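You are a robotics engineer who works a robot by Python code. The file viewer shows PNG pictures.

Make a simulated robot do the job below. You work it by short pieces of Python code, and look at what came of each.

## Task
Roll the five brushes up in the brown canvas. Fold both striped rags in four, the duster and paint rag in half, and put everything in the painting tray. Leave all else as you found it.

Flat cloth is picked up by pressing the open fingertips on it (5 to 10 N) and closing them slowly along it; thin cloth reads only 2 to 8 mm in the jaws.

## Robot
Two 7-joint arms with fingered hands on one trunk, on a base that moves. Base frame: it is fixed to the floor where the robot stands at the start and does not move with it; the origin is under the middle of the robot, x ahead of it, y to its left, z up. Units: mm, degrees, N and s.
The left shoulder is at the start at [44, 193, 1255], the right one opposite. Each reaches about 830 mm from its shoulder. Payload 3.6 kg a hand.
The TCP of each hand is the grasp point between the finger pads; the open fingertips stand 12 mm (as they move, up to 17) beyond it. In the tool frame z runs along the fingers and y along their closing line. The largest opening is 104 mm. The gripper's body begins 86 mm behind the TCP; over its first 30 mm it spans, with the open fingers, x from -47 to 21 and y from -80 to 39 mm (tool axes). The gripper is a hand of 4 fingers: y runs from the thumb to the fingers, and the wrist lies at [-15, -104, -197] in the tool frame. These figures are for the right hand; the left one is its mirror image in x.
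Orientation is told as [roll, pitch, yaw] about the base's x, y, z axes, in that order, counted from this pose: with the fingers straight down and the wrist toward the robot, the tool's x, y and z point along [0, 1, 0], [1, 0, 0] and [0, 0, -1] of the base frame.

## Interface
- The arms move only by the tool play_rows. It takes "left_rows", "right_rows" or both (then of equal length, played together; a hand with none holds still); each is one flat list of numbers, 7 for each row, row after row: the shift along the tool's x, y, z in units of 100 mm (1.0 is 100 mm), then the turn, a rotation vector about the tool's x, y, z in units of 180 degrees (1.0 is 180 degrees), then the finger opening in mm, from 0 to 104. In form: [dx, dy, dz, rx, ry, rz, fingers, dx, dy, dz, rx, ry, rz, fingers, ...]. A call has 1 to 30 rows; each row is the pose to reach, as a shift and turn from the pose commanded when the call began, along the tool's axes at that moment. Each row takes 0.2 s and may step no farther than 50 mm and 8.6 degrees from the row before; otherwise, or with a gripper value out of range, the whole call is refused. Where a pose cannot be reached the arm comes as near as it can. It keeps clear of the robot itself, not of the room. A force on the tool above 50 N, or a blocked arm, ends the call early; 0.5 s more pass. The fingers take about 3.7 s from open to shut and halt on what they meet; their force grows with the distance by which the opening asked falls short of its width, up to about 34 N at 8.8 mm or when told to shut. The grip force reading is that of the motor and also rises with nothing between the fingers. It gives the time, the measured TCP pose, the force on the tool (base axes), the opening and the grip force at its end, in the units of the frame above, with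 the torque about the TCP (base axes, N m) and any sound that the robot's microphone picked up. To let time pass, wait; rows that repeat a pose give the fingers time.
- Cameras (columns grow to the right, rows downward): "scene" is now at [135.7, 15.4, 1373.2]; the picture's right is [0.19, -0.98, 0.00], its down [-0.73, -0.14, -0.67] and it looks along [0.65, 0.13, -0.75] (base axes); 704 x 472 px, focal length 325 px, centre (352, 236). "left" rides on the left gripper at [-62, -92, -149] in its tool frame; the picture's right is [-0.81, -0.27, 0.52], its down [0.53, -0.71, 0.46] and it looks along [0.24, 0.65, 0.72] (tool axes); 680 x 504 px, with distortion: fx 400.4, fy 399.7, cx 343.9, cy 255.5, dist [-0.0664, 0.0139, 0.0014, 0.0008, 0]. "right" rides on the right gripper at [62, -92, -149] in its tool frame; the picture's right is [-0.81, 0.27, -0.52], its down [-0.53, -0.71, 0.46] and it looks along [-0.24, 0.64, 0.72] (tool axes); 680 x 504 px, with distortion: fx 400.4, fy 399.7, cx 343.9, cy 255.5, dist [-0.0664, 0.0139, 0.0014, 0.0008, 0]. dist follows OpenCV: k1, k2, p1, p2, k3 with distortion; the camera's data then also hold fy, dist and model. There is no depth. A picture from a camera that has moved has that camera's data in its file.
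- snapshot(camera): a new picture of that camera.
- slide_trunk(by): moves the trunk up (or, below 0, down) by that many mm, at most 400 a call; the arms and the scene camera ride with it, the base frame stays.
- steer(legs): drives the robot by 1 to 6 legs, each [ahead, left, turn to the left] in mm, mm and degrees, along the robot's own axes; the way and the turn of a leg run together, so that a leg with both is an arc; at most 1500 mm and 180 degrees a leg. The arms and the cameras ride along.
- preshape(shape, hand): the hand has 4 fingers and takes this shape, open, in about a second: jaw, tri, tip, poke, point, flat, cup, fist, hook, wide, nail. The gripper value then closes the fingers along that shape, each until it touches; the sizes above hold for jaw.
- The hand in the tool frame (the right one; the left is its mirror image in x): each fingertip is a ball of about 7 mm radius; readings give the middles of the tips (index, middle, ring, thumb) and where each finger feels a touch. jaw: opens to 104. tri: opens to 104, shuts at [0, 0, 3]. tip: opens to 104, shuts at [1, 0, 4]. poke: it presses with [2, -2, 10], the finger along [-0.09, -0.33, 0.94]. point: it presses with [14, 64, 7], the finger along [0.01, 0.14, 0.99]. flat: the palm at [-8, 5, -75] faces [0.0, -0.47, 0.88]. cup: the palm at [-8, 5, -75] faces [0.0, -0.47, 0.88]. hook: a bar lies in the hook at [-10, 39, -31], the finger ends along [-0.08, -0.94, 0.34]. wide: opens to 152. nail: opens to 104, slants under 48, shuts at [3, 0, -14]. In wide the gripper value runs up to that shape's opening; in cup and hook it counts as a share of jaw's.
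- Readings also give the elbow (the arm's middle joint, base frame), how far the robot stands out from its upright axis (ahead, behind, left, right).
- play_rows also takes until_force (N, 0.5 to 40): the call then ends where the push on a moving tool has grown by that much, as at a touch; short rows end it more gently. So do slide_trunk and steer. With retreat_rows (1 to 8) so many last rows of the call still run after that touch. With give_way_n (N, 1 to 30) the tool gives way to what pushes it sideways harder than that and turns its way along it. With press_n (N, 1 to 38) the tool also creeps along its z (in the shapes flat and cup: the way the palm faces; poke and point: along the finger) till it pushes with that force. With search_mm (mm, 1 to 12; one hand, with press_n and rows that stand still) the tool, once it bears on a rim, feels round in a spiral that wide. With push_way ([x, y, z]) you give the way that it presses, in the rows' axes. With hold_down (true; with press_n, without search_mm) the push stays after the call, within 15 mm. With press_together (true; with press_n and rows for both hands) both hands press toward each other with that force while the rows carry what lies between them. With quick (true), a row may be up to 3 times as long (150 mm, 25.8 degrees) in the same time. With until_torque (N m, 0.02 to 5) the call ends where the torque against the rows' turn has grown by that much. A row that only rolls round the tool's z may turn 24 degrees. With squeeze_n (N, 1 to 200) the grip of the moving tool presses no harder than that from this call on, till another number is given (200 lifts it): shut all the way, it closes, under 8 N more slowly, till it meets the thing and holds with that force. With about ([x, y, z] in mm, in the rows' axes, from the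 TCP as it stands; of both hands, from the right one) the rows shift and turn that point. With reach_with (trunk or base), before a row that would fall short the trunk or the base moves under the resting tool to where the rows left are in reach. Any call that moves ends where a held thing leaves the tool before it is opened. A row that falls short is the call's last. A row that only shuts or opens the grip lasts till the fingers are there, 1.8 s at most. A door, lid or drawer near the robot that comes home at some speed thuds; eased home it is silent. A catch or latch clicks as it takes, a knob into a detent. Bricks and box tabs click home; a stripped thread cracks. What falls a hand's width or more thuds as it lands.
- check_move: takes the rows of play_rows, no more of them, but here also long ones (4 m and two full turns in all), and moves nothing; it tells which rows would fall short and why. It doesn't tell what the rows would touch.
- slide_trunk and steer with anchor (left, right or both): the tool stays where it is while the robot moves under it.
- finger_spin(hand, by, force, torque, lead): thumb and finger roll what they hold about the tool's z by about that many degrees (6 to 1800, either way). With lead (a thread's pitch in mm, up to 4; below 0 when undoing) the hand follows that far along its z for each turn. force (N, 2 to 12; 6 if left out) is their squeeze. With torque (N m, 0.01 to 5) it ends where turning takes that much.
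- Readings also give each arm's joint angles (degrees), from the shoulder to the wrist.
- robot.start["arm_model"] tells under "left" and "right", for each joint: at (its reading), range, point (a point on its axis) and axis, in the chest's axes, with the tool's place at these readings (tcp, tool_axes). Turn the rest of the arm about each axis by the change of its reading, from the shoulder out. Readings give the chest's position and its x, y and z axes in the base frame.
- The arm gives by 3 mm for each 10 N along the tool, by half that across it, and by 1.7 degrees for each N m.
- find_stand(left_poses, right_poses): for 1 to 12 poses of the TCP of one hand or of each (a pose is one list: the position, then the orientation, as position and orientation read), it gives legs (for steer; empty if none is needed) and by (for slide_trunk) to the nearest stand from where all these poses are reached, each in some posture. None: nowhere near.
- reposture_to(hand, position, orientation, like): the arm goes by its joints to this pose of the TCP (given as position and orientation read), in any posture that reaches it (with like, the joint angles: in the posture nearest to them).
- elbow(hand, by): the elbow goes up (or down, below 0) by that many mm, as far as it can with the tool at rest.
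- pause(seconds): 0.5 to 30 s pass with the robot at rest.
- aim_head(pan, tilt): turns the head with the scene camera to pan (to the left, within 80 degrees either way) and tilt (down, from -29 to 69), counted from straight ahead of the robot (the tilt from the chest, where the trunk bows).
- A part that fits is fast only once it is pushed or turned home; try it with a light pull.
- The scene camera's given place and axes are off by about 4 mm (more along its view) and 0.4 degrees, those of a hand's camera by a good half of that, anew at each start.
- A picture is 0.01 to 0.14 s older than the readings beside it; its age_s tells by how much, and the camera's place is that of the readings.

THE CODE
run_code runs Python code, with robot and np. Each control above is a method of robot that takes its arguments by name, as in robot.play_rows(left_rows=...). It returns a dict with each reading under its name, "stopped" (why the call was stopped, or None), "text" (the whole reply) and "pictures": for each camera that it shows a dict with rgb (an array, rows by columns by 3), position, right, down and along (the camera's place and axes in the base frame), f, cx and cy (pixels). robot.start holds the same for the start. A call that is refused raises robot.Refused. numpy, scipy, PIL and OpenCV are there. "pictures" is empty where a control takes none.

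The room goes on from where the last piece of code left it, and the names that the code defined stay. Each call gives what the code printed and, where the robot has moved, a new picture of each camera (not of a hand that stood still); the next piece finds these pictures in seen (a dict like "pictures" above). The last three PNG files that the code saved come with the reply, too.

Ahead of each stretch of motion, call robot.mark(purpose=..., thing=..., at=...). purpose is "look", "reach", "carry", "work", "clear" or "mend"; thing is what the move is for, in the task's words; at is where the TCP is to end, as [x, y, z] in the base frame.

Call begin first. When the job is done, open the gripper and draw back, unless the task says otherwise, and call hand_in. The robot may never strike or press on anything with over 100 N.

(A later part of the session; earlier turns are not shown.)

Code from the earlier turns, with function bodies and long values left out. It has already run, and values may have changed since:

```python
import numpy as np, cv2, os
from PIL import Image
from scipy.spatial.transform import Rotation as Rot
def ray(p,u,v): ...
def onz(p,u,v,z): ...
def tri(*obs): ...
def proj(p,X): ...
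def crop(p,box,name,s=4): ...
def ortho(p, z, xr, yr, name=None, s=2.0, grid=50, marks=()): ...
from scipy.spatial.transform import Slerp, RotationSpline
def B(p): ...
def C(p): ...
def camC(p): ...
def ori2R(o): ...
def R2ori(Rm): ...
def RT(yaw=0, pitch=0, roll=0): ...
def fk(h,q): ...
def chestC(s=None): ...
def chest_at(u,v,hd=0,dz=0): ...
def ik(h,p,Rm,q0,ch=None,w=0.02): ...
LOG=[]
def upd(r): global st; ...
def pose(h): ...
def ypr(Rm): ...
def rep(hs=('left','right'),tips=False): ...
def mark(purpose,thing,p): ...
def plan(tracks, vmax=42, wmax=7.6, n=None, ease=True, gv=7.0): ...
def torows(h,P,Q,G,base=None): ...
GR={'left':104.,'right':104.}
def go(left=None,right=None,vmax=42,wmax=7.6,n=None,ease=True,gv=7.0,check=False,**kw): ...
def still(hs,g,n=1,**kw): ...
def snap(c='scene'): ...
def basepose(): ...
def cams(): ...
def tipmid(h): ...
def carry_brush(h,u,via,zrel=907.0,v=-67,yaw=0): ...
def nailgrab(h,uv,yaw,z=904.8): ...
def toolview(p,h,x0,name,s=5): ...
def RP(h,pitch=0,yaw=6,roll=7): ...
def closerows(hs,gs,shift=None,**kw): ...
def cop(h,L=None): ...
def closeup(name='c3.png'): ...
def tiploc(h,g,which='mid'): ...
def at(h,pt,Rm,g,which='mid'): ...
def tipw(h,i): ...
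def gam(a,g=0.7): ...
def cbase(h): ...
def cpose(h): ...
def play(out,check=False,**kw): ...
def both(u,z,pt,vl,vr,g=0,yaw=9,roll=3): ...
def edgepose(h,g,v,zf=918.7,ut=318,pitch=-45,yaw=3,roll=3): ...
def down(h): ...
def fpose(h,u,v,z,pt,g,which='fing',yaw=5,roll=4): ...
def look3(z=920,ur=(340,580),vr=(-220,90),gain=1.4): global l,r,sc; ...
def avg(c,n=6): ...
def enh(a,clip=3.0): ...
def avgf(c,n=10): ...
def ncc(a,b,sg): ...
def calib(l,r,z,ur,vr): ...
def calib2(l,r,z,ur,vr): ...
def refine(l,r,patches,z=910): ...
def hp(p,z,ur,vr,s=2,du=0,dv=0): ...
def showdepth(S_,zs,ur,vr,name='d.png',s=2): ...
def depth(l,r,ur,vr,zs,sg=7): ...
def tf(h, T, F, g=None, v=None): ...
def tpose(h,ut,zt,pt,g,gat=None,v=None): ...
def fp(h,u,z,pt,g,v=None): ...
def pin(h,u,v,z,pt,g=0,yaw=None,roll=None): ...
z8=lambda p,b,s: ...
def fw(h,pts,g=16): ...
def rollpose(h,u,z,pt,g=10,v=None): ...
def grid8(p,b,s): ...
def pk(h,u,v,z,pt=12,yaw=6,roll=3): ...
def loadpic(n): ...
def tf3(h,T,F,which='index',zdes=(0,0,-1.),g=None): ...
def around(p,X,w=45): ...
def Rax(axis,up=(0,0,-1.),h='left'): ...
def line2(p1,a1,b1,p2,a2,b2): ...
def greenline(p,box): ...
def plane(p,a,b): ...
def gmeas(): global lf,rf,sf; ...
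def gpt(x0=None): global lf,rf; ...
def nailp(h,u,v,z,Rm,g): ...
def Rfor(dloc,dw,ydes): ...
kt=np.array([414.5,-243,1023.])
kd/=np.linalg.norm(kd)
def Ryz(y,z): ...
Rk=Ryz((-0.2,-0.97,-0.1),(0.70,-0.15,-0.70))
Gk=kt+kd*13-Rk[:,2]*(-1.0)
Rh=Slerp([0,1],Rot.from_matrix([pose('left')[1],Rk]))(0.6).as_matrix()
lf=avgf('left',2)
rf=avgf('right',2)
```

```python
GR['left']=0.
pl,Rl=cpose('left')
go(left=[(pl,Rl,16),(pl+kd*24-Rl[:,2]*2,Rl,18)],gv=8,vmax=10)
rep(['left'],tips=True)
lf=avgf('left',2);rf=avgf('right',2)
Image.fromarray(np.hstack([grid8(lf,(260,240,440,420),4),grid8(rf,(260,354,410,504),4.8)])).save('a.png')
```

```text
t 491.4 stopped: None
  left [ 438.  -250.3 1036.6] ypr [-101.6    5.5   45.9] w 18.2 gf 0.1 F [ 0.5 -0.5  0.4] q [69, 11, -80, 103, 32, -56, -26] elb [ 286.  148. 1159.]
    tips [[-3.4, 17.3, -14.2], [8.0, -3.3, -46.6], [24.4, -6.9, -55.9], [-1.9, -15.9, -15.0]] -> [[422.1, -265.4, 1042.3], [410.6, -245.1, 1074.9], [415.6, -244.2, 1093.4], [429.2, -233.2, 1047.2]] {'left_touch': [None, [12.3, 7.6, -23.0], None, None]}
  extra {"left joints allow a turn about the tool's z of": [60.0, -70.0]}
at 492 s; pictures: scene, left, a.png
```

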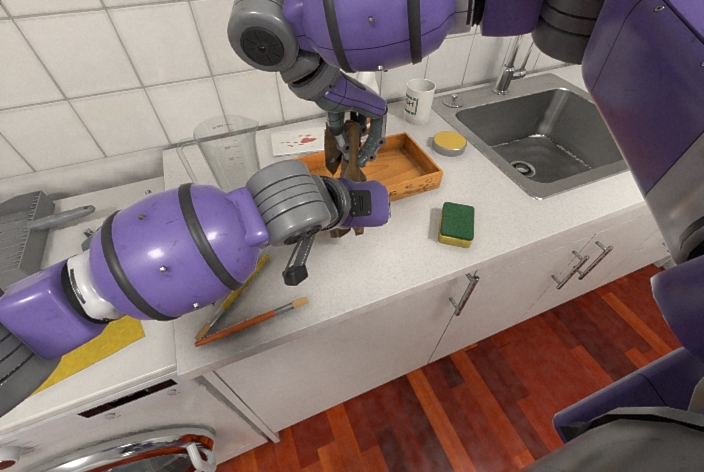

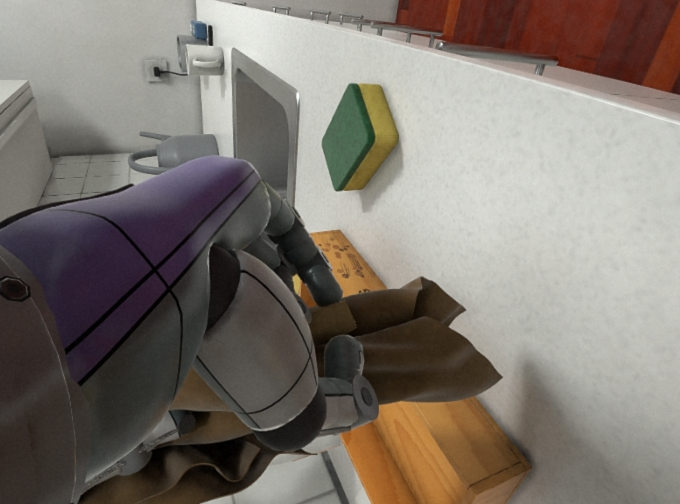

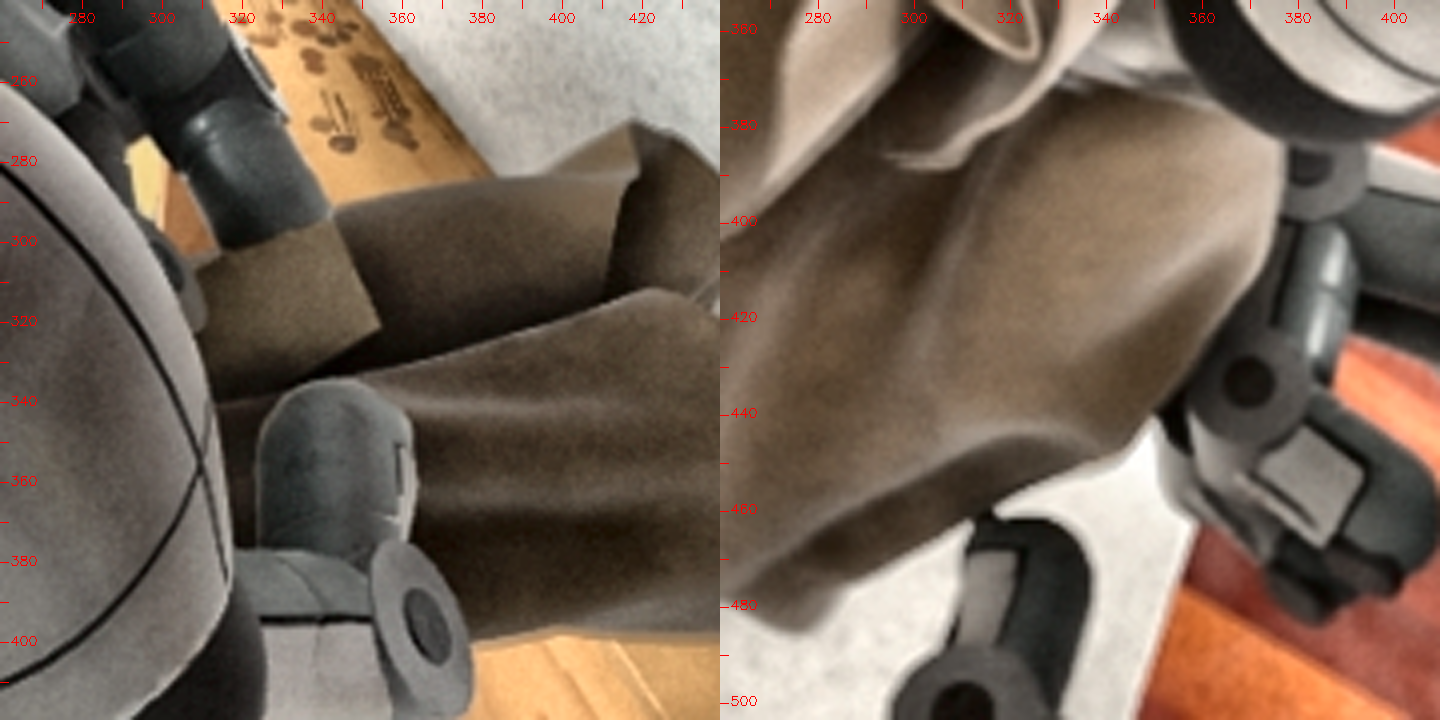

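```python
pl,Rl=cpose('left')
go(left=[(pl+kd*9+Rl[:,1]*1.5-Rl[:,2]*2,Rl,18)],vmax=5)
still('left',0,5,squeeze_n=12)
rep(['left'],tips=True)
if LOG[-1].get('left_touch') and LOG[-1]['left_touch'][0] and LOG[-1]['left_touch'][3]:
    still('right',0,2,squeeze_n=3)
    rep(tips=True)
lf=avgf('left',2);rf=avgf('right',2)
Image.fromarray(np.hstack([grid8(lf,(260,240,440,420),4),grid8(rf,(260,354,410,504),4.8)])).save('a.png')
```

```text
t 498.4 stopped: None
  left [ 441.1 -253.5 1044.9] ypr [-101.6    5.3   45.8] w 1.4 gf 11.7 F [1.3 1.  0.4] q [70, 11, -79, 103, 33, -56, -26] elb [ 289.  145. 1163.]
    tips [[-10.4, 5.1, -13.6], [9.4, -4.7, -57.2], [25.1, -4.8, -66.0], [-2.4, -11.9, -14.8]] -> [[423.4, -255.3, 1046.4], [407.4, -246.2, 1091.8], [411.7, -248.6, 1109.1], [431.3, -240.2, 1054.6]] {'left_touch': [[-11.1, 0.1, -12.3], None, None, [-3.2, -6.6, -13.9]]}
  extra {'left_mean force': [1.05, 0.62, 0.3], 'right_mean force': [0.1, -0.46, -0.8], "left joints allow a turn about the tool's z of": [50.0, -80.0]}
t 499.2 stopped: None
  left [ 441.2 -253.6 1044.8] ypr [-101.6    5.4   45.8] w 1.4 gf 12.1 F [ 1.3  0.6 -0.1] q [70, 11, -79, 103, 33, -56, -26] elb [ 289.  145. 1163.]
    tips [[-10.4, 5.1, -13.6], [8.8, -3.3, -57.8], [25.2, -4.8, -66.3], [-2.4, -11.9, -14.8]] -> [[423.5, -255.4, 1046.3], [406.4, -247.6, 1091.5], [411.6, -248.9, 1109.3], [431.4, -240.4, 1054.5]] {'left_touch': [[-9.9, 0.0, -12.1], None, None, [-3.4, -5.2, -14.1]]}
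  right [ 483.7 -268.6 1119.3] ypr [-84.8   0.    0. ] w 0.0 gf 2.7 F [-0.  -0.7 -0.4] q [112, 29, -108, 92, 80, -109, 144] elb [ 294. -398. 1368.]
    tips [[6.8, 1.9, 4.2], [-10.9, 1.6, 4.9], [-27.2, -0.6, -0.1], [-1.5, -9.5, 3.6]] -> [[490.7, -269.9, 1115.1], [473.0, -271.2, 1114.4], [456.6, -270.5, 1119.4], [481.4, -259.3, 1115.7]] {'right_touch': [[6.1, 9.0, -45.6], None, None, None]}
  extra {'left_mean force': [0.95, 1.12, 0.28], 'right_mean force': [0.2, -0.88, -0.7], "right joints allow a turn about the tool's z of": [60.0, -290.0]}
at 500 s; pictures: scene, left, a.png
```

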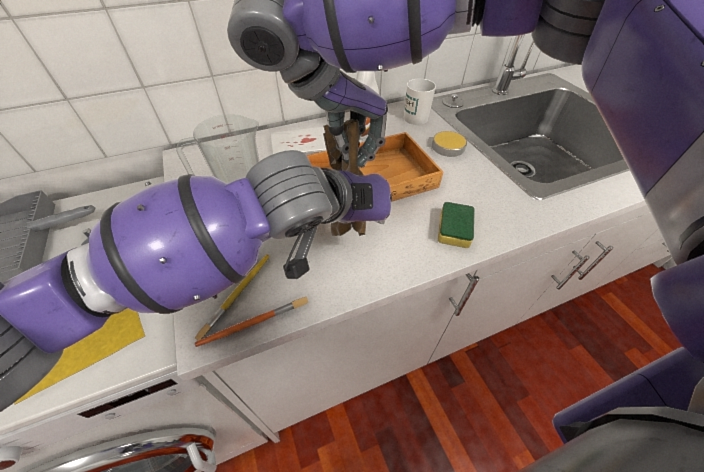

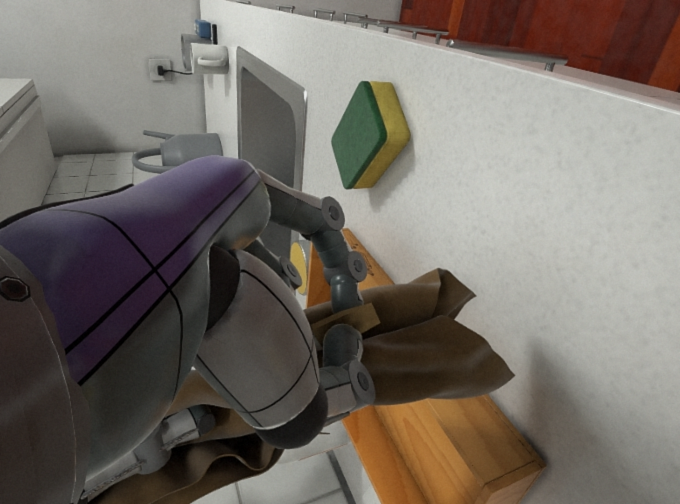

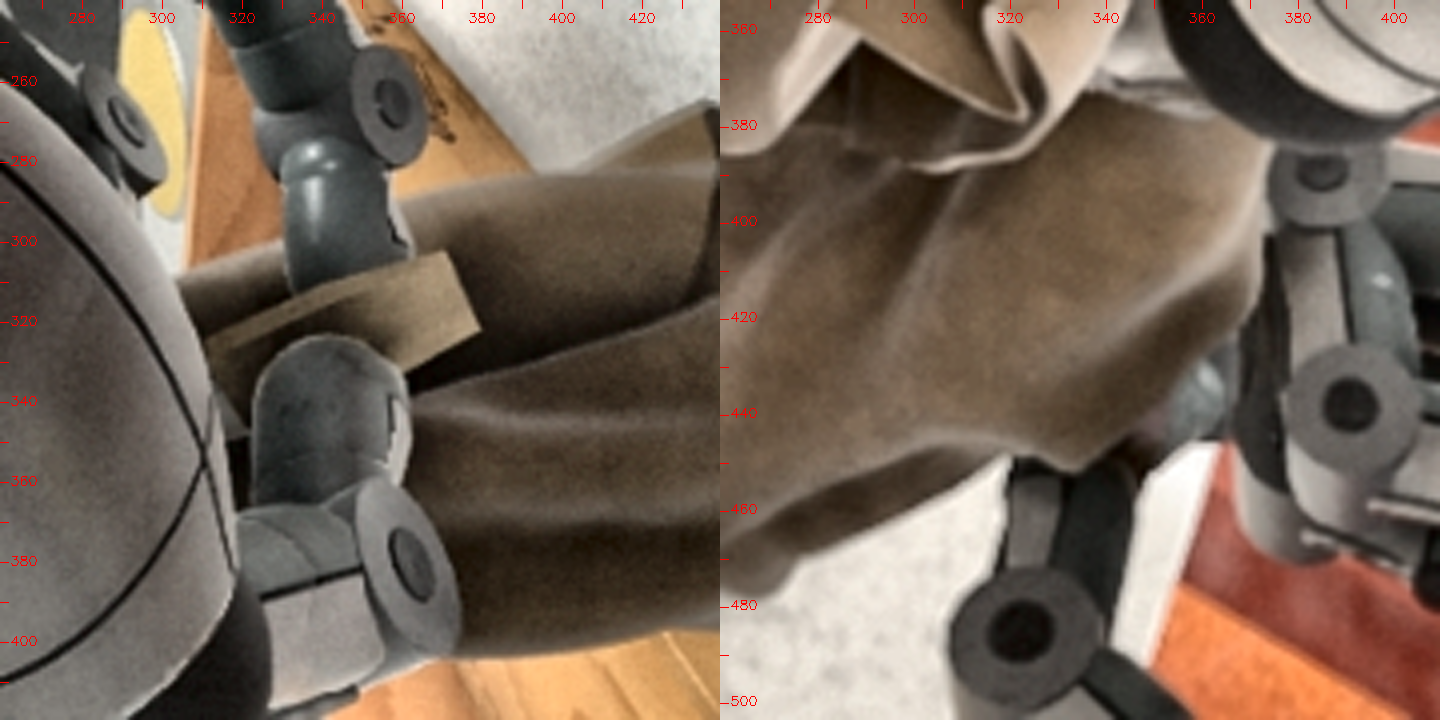

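```python
pl,Rl=cpose('left');kd2=np.array([0.58,-0.2,0.79]);kd2/=np.linalg.norm(kd2)
mark('mend','black brush',pl-kd2*35)
go(left=[(pl-kd2*35,Rl,0)],vmax=4,squeeze_n=9)
rep(tips=True)
lf=avgf('left',2);rf=avgf('right',2)
Image.fromarray(np.hstack([grid8(lf,(60,200,520,504),2.2),grid8(rf,(150,130,610,504),2.2*304/374)[:669]])).save('a.png') if False else None
```

```text
t 502.7 stopped: None
  left [ 421.2 -246.3 1017.3] ypr [-101.6    5.5   45.7] w 0.3 gf 9.0 F [ 2.3 -0.1  0.5] q [66, 12, -81, 106, 28, -56, -24] elb [ 277.  153. 1144.]
    tips [[-4.1, 6.3, -13.3], [8.8, -3.3, -57.8], [25.2, -4.8, -66.3], [-1.0, -10.7, -15.2]] -> [[407.6, -250.6, 1023.0], [386.4, -240.4, 1064.1], [391.6, -241.7, 1081.8], [411.8, -234.5, 1028.2]] {'left_touch': [[-4.0, 1.1, -14.5], None, None, [-1.1, -4.4, -13.8]]}
  right [ 483.6 -268.6 1119.1] ypr [-84.8  -0.1   0. ] w 0.0 gf 2.7 F [-1.  -0.2 -0.7] q [112, 29, -108, 92, 80, -109, 144] elb [ 294. -398. 1368.]
    tips [[6.4, 0.5, 3.0], [-10.9, 1.6, 4.9], [-27.0, 1.4, 1.0], [-1.9, -11.5, 3.7]] -> [[490.1, -268.5, 1116.1], [472.9, -271.1, 1114.2], [456.9, -272.4, 1118.1], [480.7, -257.3, 1115.4]] {}
  extra {"left joints allow a turn about the tool's z of": [120.0, -70.0]}
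at 503 s; pictures: scene, left
```

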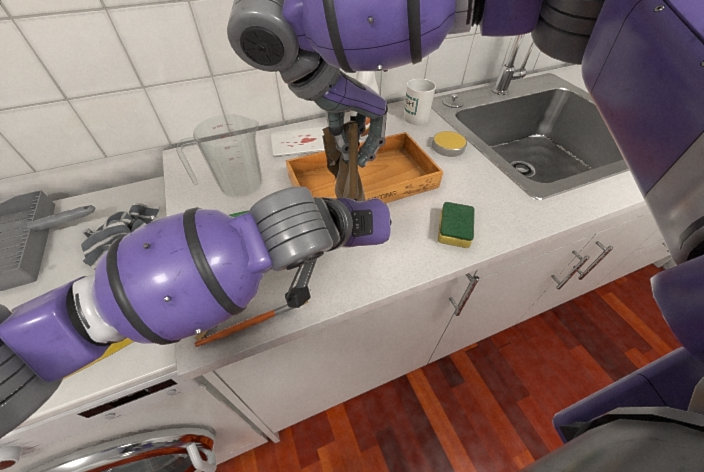

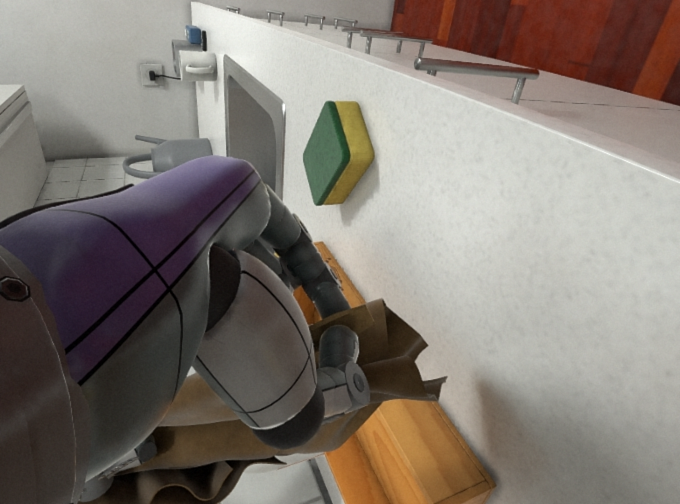

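```python
pl,Rl=cpose('left');pr,Rr=cpose('right')
mark('mend','black brush',pl-kd2*62)
go(left=[(pl-kd2*62,Rl,0)],right=[(pr+kd2*70,Rr,0)],vmax=5)
rep(tips=True)
lf=avgf('left',2);rf=avgf('right',2)
```

```text
t 507.0 stopped: None
  left [ 384.8 -234.2  968.3] ypr [-101.7    5.5   45.8] w 0.0 gf 9.1 F [ 1.5 -0.5  0.1] q [58, 15, -84, 109, 18, -55, -21] elb [ 249.  168. 1110.]
    tips [[-4.1, 6.3, -13.3], [8.8, -3.3, -57.8], [25.2, -4.8, -66.3], [-1.0, -10.7, -15.2]] -> [[371.3, -238.4, 974.0], [350.0, -228.2, 1015.0], [355.2, -229.5, 1032.8], [375.4, -222.3, 979.2]] {'left_touch': [[-4.6, 0.5, -14.4], None, None, [-2.4, -5.3, -14.7]]}
  right [ 524.4 -282.9 1174.6] ypr [-84.9   0.    0. ] w 0.0 gf 3.3 F [-0.2 -0.  -0.1] q [120, 25, -114, 80, 85, -106, 132] elb [ 291. -377. 1408.]
    tips [[6.4, 0.5, 3.0], [-10.9, 1.6, 4.9], [-27.0, 0.3, -0.2], [-2.5, -9.6, 4.8]] -> [[530.8, -282.9, 1171.6], [513.7, -285.5, 1169.7], [497.5, -285.6, 1174.8], [521.1, -273.6, 1169.8]] {}
  extra {"left joints allow a turn about the tool's z of": [140.0, -60.0], "right joints allow a turn about the tool's z of": [50.0, -210.0]}
at 508 s; pictures: scene, right, left
```

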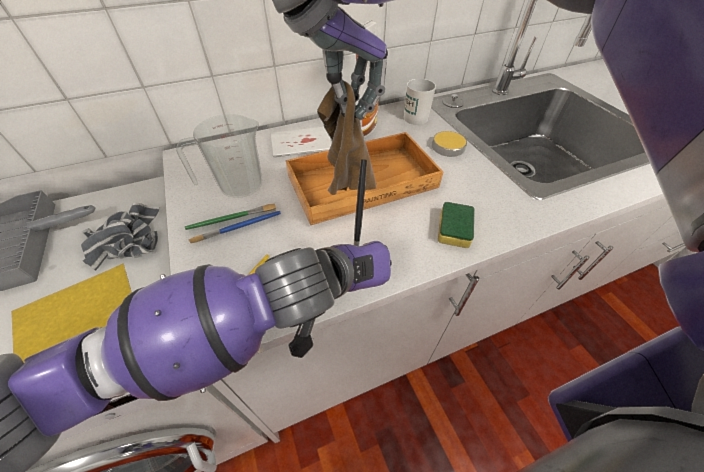

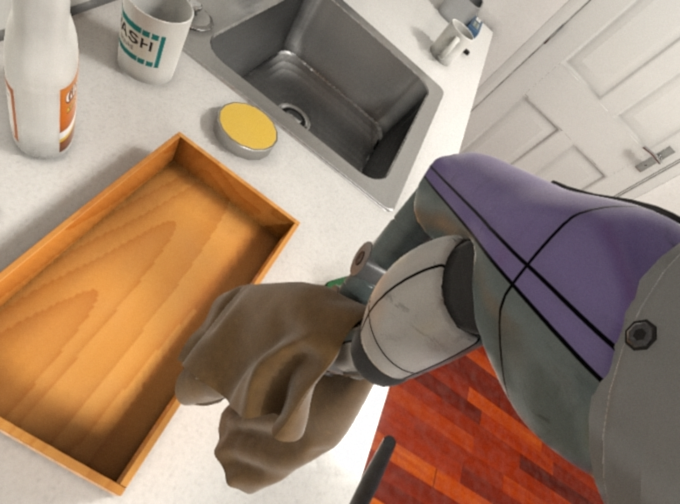

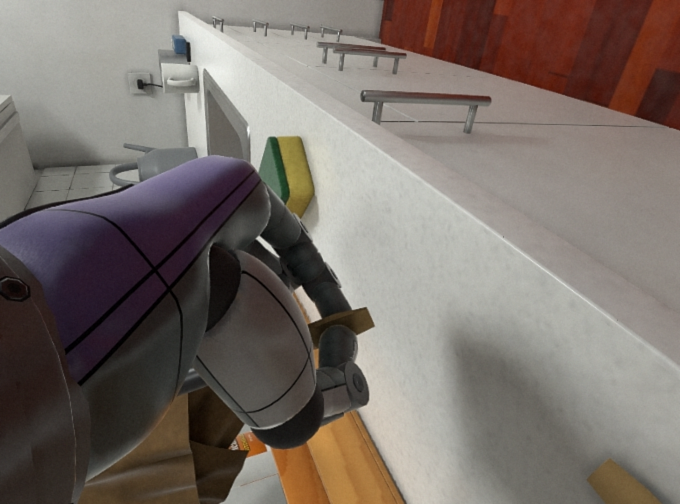

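```python
sf=snap('scene');he=tri((rf,388,440),(sf,364,160));pl,Rl=pose('left');go_=np.array([-3,-2,-14.5]);gp=pl+Rl@go_
dloc=Rl.T@(he[0]-gp);print(he,dloc.round(1),np.linalg.norm(dloc));dloc/=np.linalg.norm(dloc)
Rf=Rfor(dloc,(0,np.cos(np.radians(3)),-np.sin(np.radians(3))),(1,0,0.1));print(ypr(Rf))
sl=Slerp([0,1],Rot.from_matrix([Rl,Rf]))
pr,Rr=cpose('right')
Lw=[(np.array([400,-200,995.])-sl(0.33).as_matrix()@go_,sl(0.33).as_matrix(),0),(np.array([470,-150,985.])-sl(0.75).as_matrix()@go_,sl(0.75).as_matrix(),0),(np.array([525,-125,935.])-Rf@go_,Rf,0)]
Rw=[((520,-295,1172),RT(-65,0,0),0),((490,-305,1160),RT(-25,-3,0),0),((460,-310,1150),RT(0,-8,0),0)]
mark('mend','black brush',Lw[-1][0])
still('right',0,1,squeeze_n=14)
r_=go(left=Lw,right=Rw,check=True)
if 'every row' in r_['text']: go(left=Lw,right=Rw,vmax=20,wmax=6.5)
rep(tips=False)
```

```text
(array([ 453.2, -274.2, 1124.6]), [0.3, 0.3]) [168.6  12.2 -41.8] 174.15914313466027
[  4.3  -5.5 -17.3]
18 rows; every row is in reach
left fingertips at the last pose, as now bent (base frame): [[546.0, 42.0, 935.0], [525.0, 61.0, 973.0], [517.0, 77.0, 975.0], [529.0, 39.0, 934.0]]
right fingertips at the last pose, as now bent (base frame): [[534.0, -151.0, 1147.0], [538.0, -165.0, 1146.0], [539.0, -182.0, 1151.0], [525.0, -160.0, 1145.0]]
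t 515.5 stopped: None
  left [ 528.8 -126.5  920.5] ypr [  4.2  -5.7 -17.6] w 0.0 gf 9.0 F [ 0.4 -0.7  0.4] q [38, 6, -44, 86, 3, -64, 56] elb [ 188.  129. 1050.]
  right [ 459.9 -309.3 1150.4] ypr [-0.1 -8.1  0.4] w 0.0 gf 14.2 F [-0.1 -0.2 -0.2] q [128, 67, -120, 127, 55, -60, 71] elb [ 147. -548. 1368.]
  extra {"left joints allow a turn about the tool's z of": [110.0, -70.0], "right joints allow a turn about the tool's z of": [130.0, -220.0]}
at 516 s; pictures: scene, right, left
```

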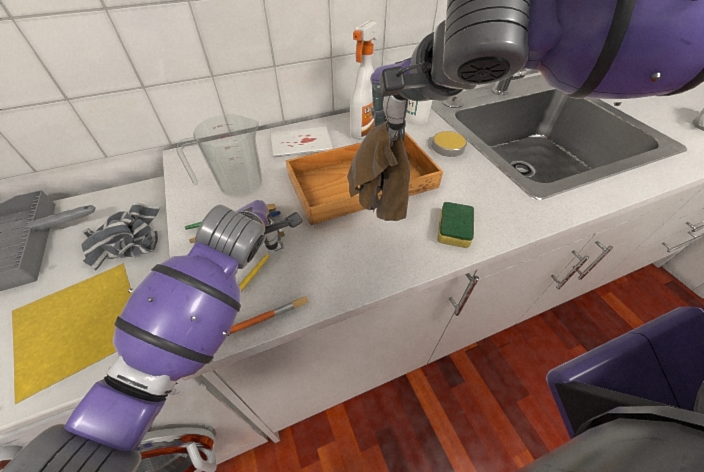

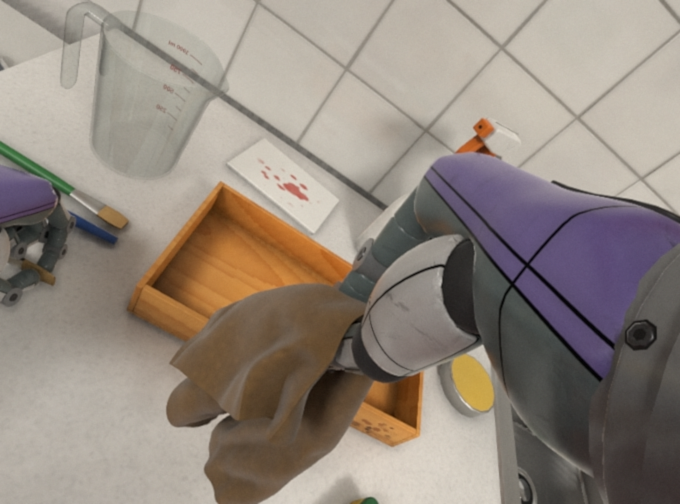

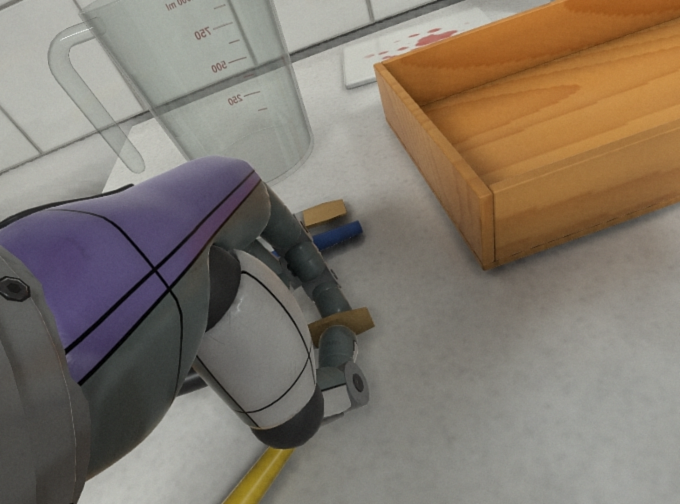

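```python
pl,Rl=cpose('left')
go(left=[(pl+[0,0,-17],Rl,0)],vmax=6,until_force=2.5)
rep(['left'])
pl,Rl=cpose('left')
go(left=[(pl,Rl,16)],gv=8,ease=False);still('left',None,1)
mark('mend','brown canvas',(440,-160,1040))
go(left=[(pl+[-2,0,30],Rl,20),((440,-160,1040),RT(-25,-20,-40),40)],vmax=30)
upd(robot.preshape(shape='jaw',hand='left'));GR['left']=104.
lf=avgf('left',3);rf=avgf('right',3);sf=avgf('scene',3)
Image.fromarray(np.hstack([grid8(lf,(330,0,680,330),2.6),grid8(sf,(330,110,440,242),6.5)])).save('a.png')
```

```text
STOPPED stopped in row 5 (left hand): the force on the tool changed by as much as was asked; the commanded pose now lies on the row's line, as far along as the tool got
t 518.3 stopped: stopped in row 5 (left hand): the force on the tool changed by as much as was asked; the commanded pose now lies on the row's line, as far along as the tool got
  left [ 528.8 -126.   905.3] ypr [  4.1  -5.8 -17.5] w 0.0 gf 9.6 F [ 0.6 -0.3  1.9] q [38, 6, -44, 84, 2, -61, 56] elb [ 184.  127. 1047.]
  extra {"left joints allow a turn about the tool's z of": [50.0, -70.0], 'stopped in row 5 (left hand)': "the force on the tool changed by as much as was asked; the commanded pose now lies on the row's line, as far along as the tool got"}
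at 524 s; pictures: scene, left, a.png
```

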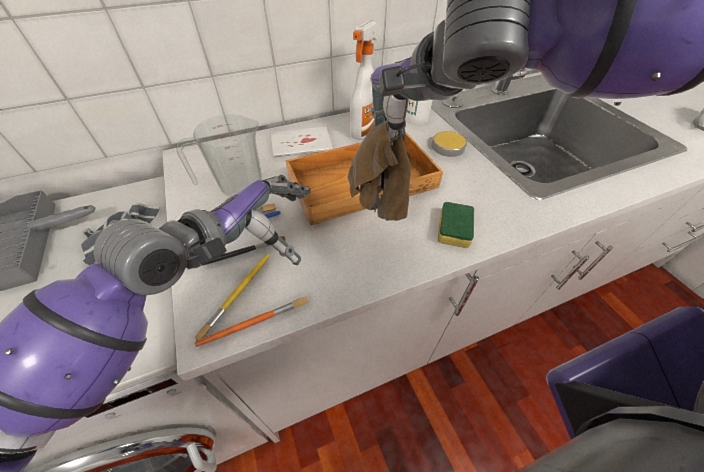

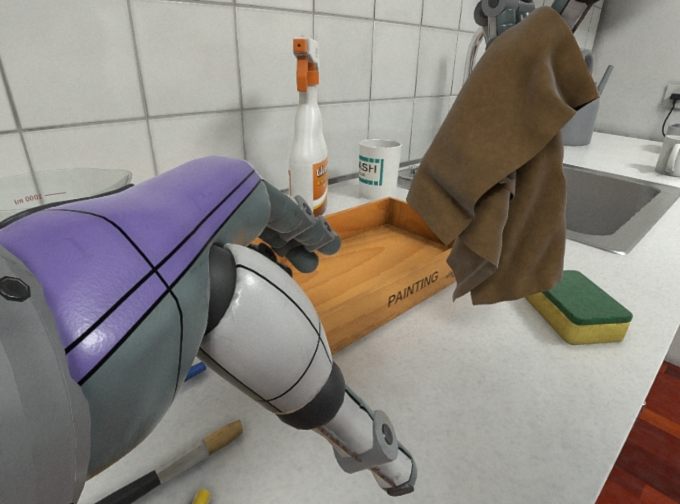

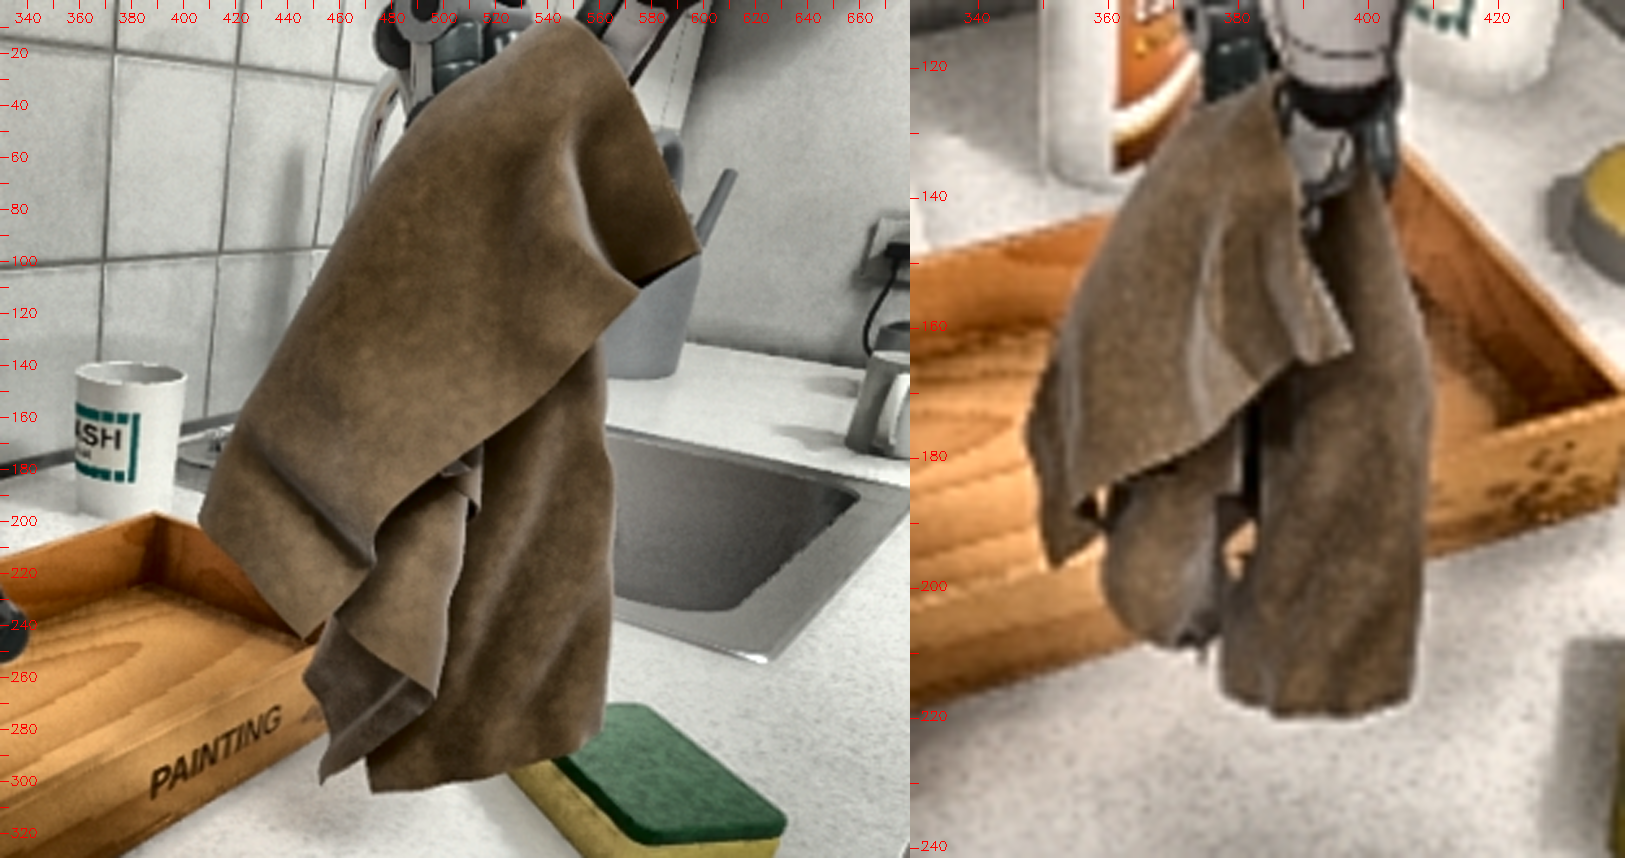

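```python
A=tri((lf,446,246),(sf,352,197));E2=tri((lf,473,213),(sf,356,186.5));E1=tri((lf,407,198),(sf,348,176));Bc=tri((lf,598,97),(sf,397,164));E3=tri((lf,516,168),(sf,381,173))
print(A,E1,E2,E3,Bc,sep='\n')
a=grid8(rf,(140,260,400,504),4)
for P in (A,E1,E2,E3,Bc):
    q=proj(rf,P[0])[0];cv2.circle(a,(int((q[0]-140+.5)*4),int((q[1]-260+.5)*4)),5,(255,0,255),-1)
Image.fromarray(a).save('a.png')
n=np.cross(E1[0]-A[0],E3[0]-A[0]);print(n/np.linalg.norm(n))
```

```text
(array([ 456.2, -256.6, 1049.5]), [1.9, 1.9])
(array([ 493.2, -263. , 1067.2]), [0.6, 0.6])
(array([ 446.4, -260.6, 1075.9]), [4.8, 4.8])
(array([ 443.2, -301.1, 1095.5]), [2.9, 2.9])
(array([ 407.1, -305. , 1139.7]), [1.1, 1.1])
[ 0.18685632 -0.73193125 -0.65525671]
at 524 s; pictures: a.png
```

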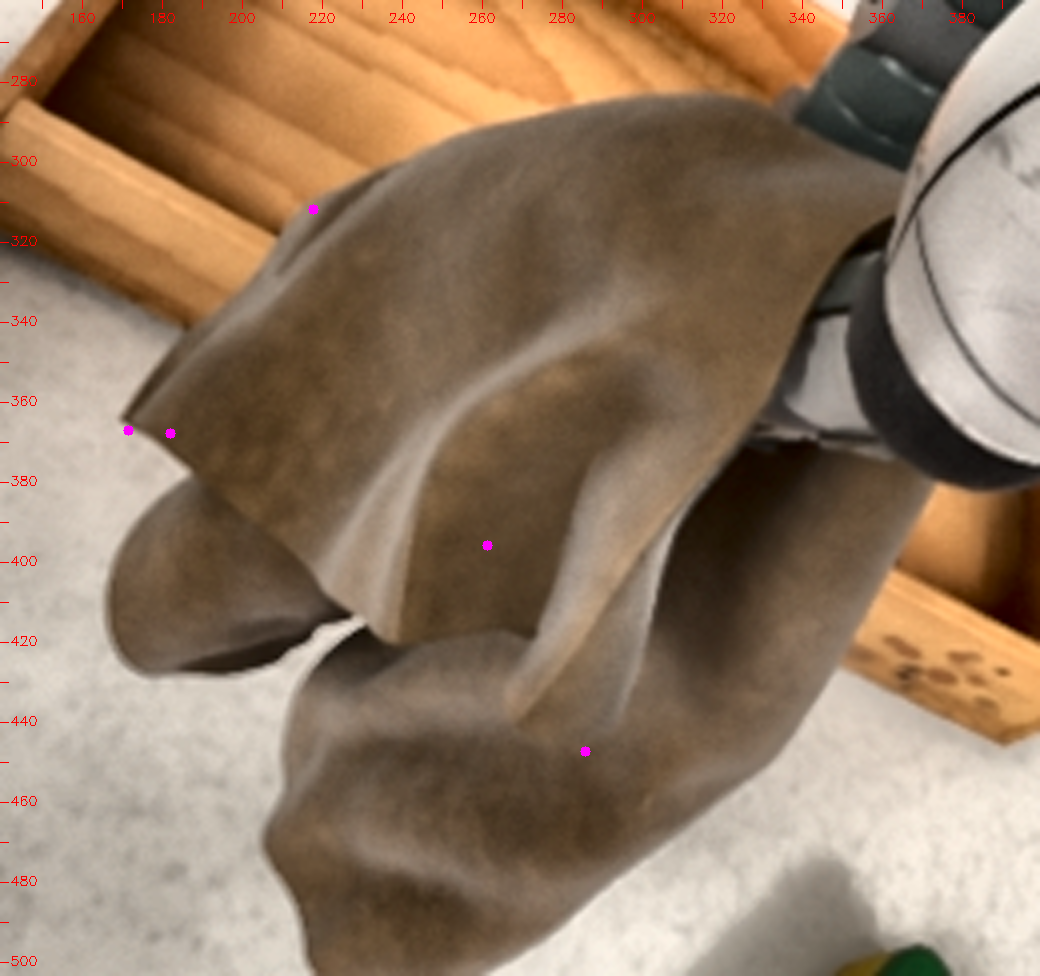

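```python
Rc_=Ryz((0.85,0.5,0.15),(0.5,-0.866,-0.45));print(ypr(Rc_))
Gc=np.array([478,-267,1070.])
Lw=[(Gc-Rc_[:,2]*75,Rc_,36)];Rw=[((430,-290,1150),RT(-60,0,0),0)]
mark('mend','brown canvas',Gc)
r_=go(left=Lw,right=Rw,check=True)
go(left=Lw,right=Rw,vmax=20,wmax=6,gv=7)
rep(tips=False)
lf=avgf('left',3);rf=avgf('right',3);sf=avgf('scene',3)
Image.fromarray(np.hstack([grid8(lf,(280,120,600,450),2.7),grid8(rf,(60,174,380,504),2.7)])).save('a.png')
```

```text
[ 30.5  -8.6 -66.1]
12 rows; every row is in reach
left fingertips at the last pose, as now bent (base frame): [[525.0, -28.0, 1113.0], [521.0, -23.0, 1097.0], [515.0, -16.0, 1084.0], [444.0, -112.0, 1090.0]]
right fingertips at the last pose, as now bent (base frame): [[503.0, -143.0, 1146.0], [492.0, -155.0, 1145.0], [478.0, -164.0, 1151.0], [491.0, -142.0, 1146.0]]
t 527.4 stopped: None
  left [ 439.5 -210.6 1100. ] ypr [ 30.3  -8.5 -66.2] w 37.1 gf 0.0 F [ 2.1  0.4 -0.3] q [38, 12, -65, 118, -28, -70, 124] elb [ 176.  154. 1044.]
  right [ 429.8 -289.7 1150.4] ypr [-60.1   0.   -0.1] w 0.0 gf 13.7 F [-0.3  0.2  0. ] q [124, 43, -114, 118, 76, -101, 131] elb [ 242. -461. 1407.]
  extra {"left joints allow a turn about the tool's z of": [240.0, -70.0], "right joints allow a turn about the tool's z of": [60.0, -280.0]}
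at 529 s; pictures: scene, right, left, a.png
```

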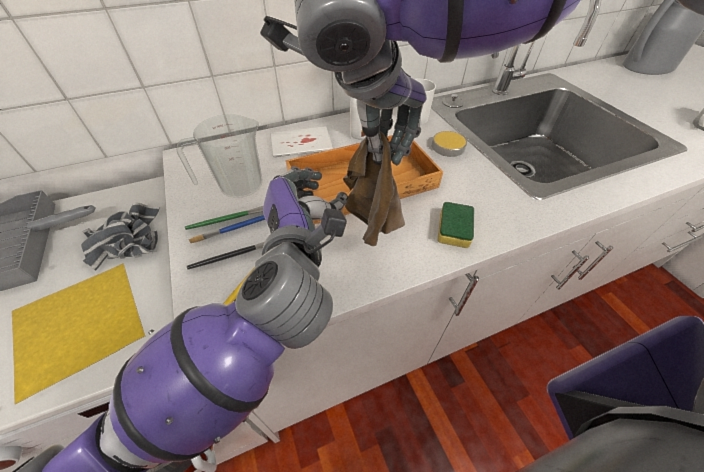

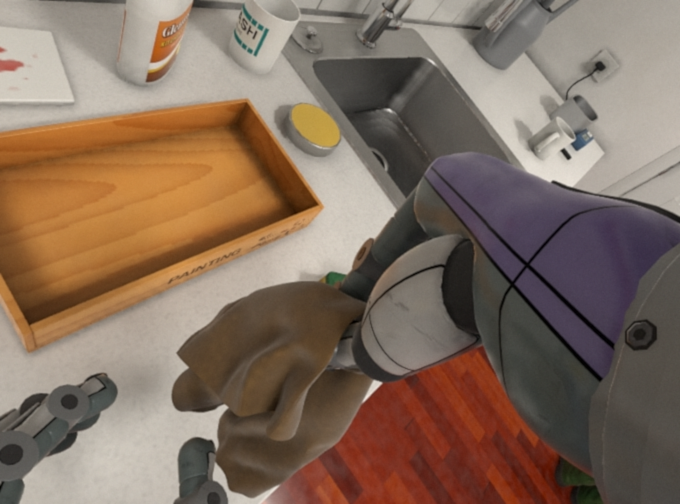

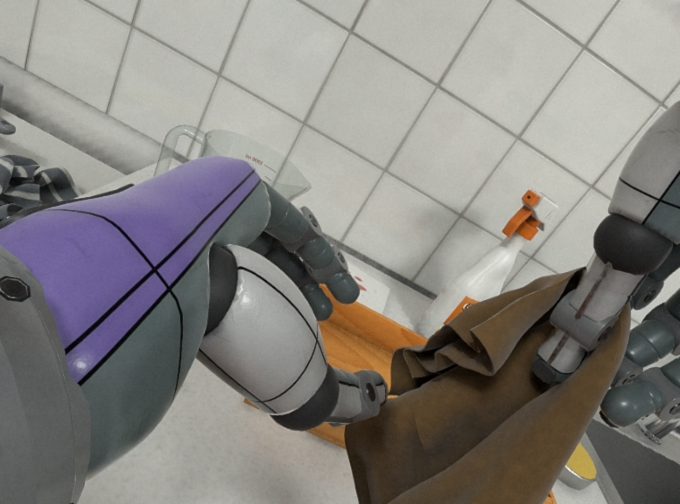

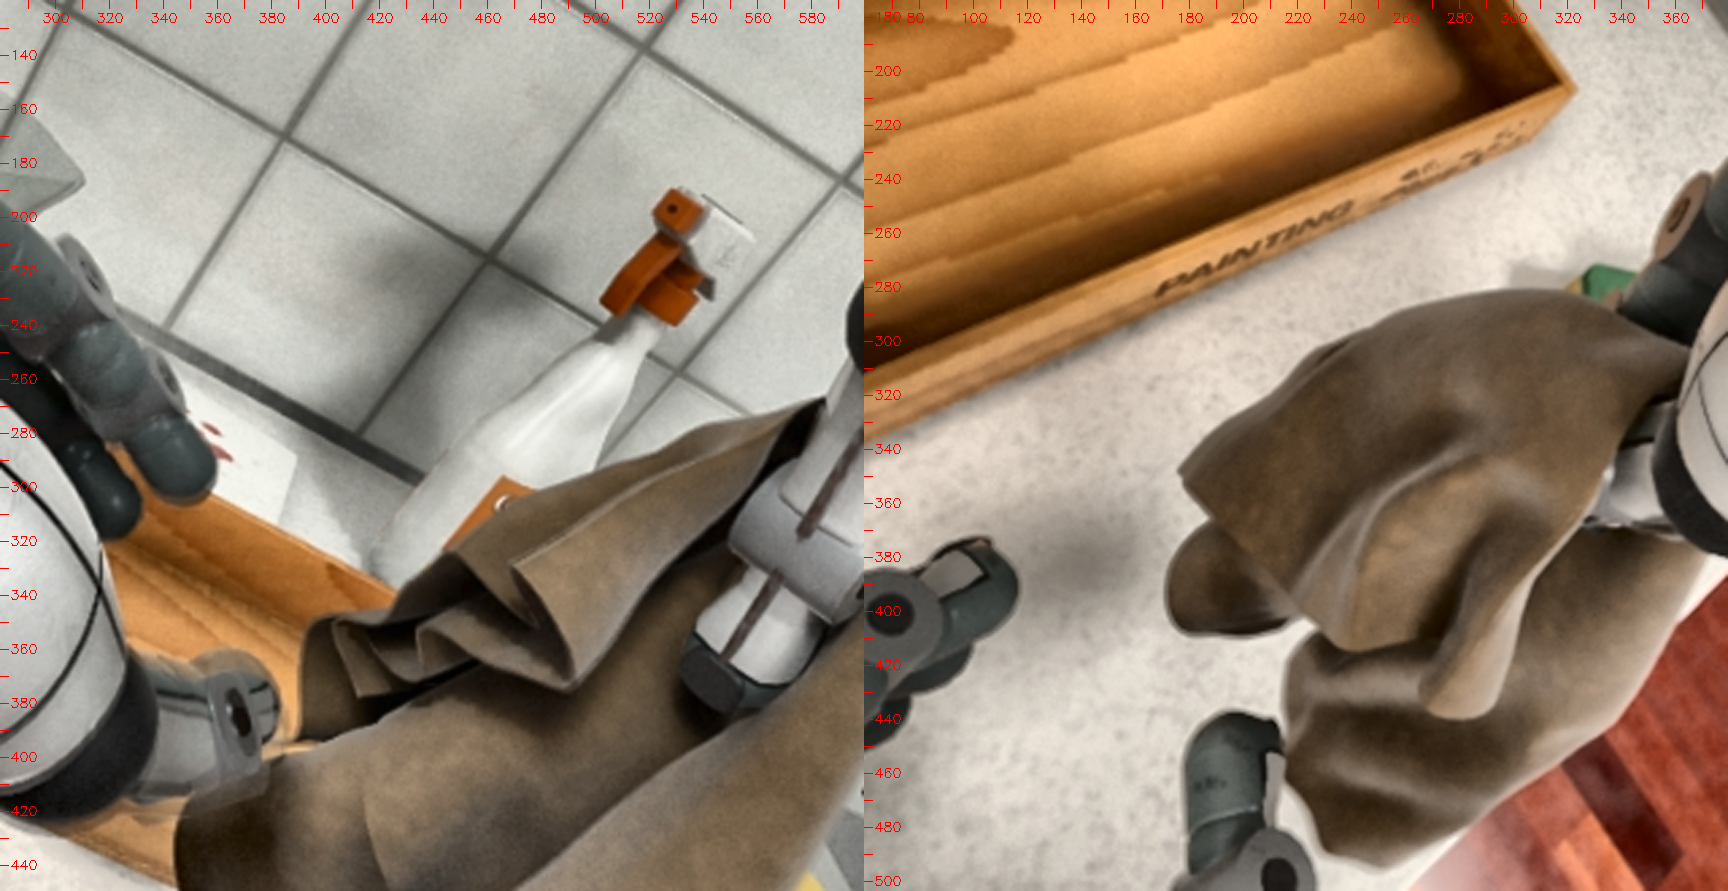

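```python
Image.fromarray(np.hstack([grid8(lf,(360,310,480,420),7),grid8(sf,(325,150,395,214),12)[:770]])).save('a.png') if False else None
a=grid8(lf,(360,310,480,420),7);b=grid8(sf,(320,145,400,222),10)
Image.fromarray(np.hstack([a,b])).save('a.png')
pr,Rr=pose('right');old=(np.array([459.9,-309.3,1150.4]),RT(0,-8,0))
for P in (A,E1,E2):
    X=pr+Rot.from_euler('z',-60,degrees=True).apply(P[0]-old[0]);print(X.round(),proj(lf,X).round(),proj(rf,X).round(),proj(sf,X).round())
print(tri((lf,391,394),(rf,177,348)),tri((lf,395,350),(rf,179,352)))
```

```text
[ 474. -260. 1049.] [[383. 391.]] [[182. 347.]] [[351. 191.]]
[ 487. -295. 1067.] [[446. 382.]] [[228. 294.]] [[367. 173.]]
[ 465. -254. 1076.] [[398. 367.]] [[190. 352.]] [[349. 183.]]
(array([ 473.4, -260.9, 1050. ]), [4.0, 4.0]) (array([ 467. , -246.3, 1083.9]), [0.2, 0.2])
at 529 s; pictures: a.png
```

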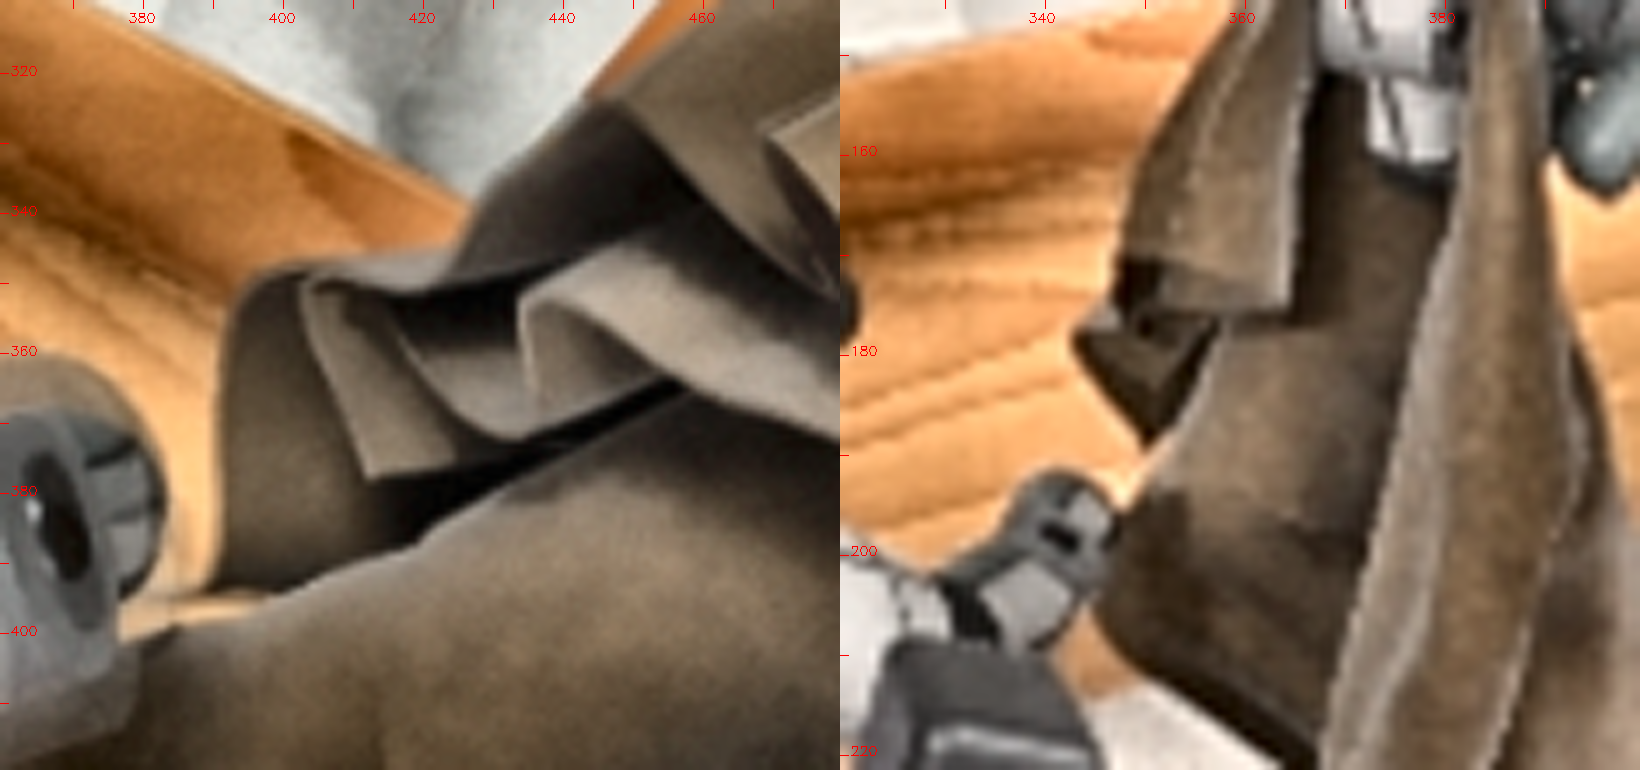

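```python
print(tri((lf,412,378),(sf,351,184)),tri((lf,390,395),(sf,350,189)))
Gc=np.array([477,-265,1062.])
Rc_=Ryz((0.85,0.5,0.15),(0.45,-0.88,-0.3))
Pc=Gc-Rc_@np.array([0,-2,3.])
go(left=[(Pc-Rc_[:,2]*30,Rc_,22),(Pc,Rc_,18)],vmax=12,gv=6)
lf=avgf('left',2);rf=avgf('right',2)
still('left',0,4,squeeze_n=20)
rep(tips=True)
lf2=avgf('left',2);rf2=avgf('right',2)
Image.fromarray(np.vstack([np.hstack([grid8(a,(290,240,490,420),3.3),grid8(b,(120,260,320,440),3.3)]) for a,b in((lf,rf),(lf2,rf2))])).save('a.png')
```

```text
(array([ 443.6, -250.8, 1090.9]), [2.0, 2.0]) (array([ 465.6, -258.4, 1058.7]), [3.1, 3.1])
t 533.0 stopped: None
  left [ 476.6 -262.  1063.5] ypr [ 30.1  -8.6 -73.6] w 0.0 gf 19.8 F [ 2.6  0.6 -0.2] q [37, 4, -65, 98, -40, -54, 138] elb [ 172.  113. 1040.]
    tips [[-7.4, 4.5, 5.3], [10.3, 3.1, 3.3], [27.8, 0.1, 0.5], [1.2, 0.1, 1.9]] -> [[483.3, -266.4, 1069.7], [480.8, -259.9, 1053.3], [476.5, -253.6, 1037.0], [477.7, -263.1, 1061.8]] {}
  right [ 429.7 -290.  1150.5] ypr [-60.1   0.   -0.1] w 0.0 gf 13.9 F [-0.1  0.1 -0.1] q [124, 43, -114, 118, 76, -101, 130] elb [ 242. -461. 1407.]
    tips [[5.4, 1.5, 4.0], [-10.9, 2.3, 5.0], [-26.7, -1.7, -1.7], [-1.8, -8.3, 4.2]] -> [[435.1, -288.6, 1146.5], [421.4, -297.4, 1145.5], [405.7, -301.8, 1152.2], [424.0, -283.7, 1146.3]] {}
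  extra {'left_mean force': [2.23, 1.3, -0.19], 'right_mean force': [-0.01, 0.14, -0.12], "left joints allow a turn about the tool's z of": [260.0, -70.0]}
at 533 s; pictures: scene, left, a.png
```

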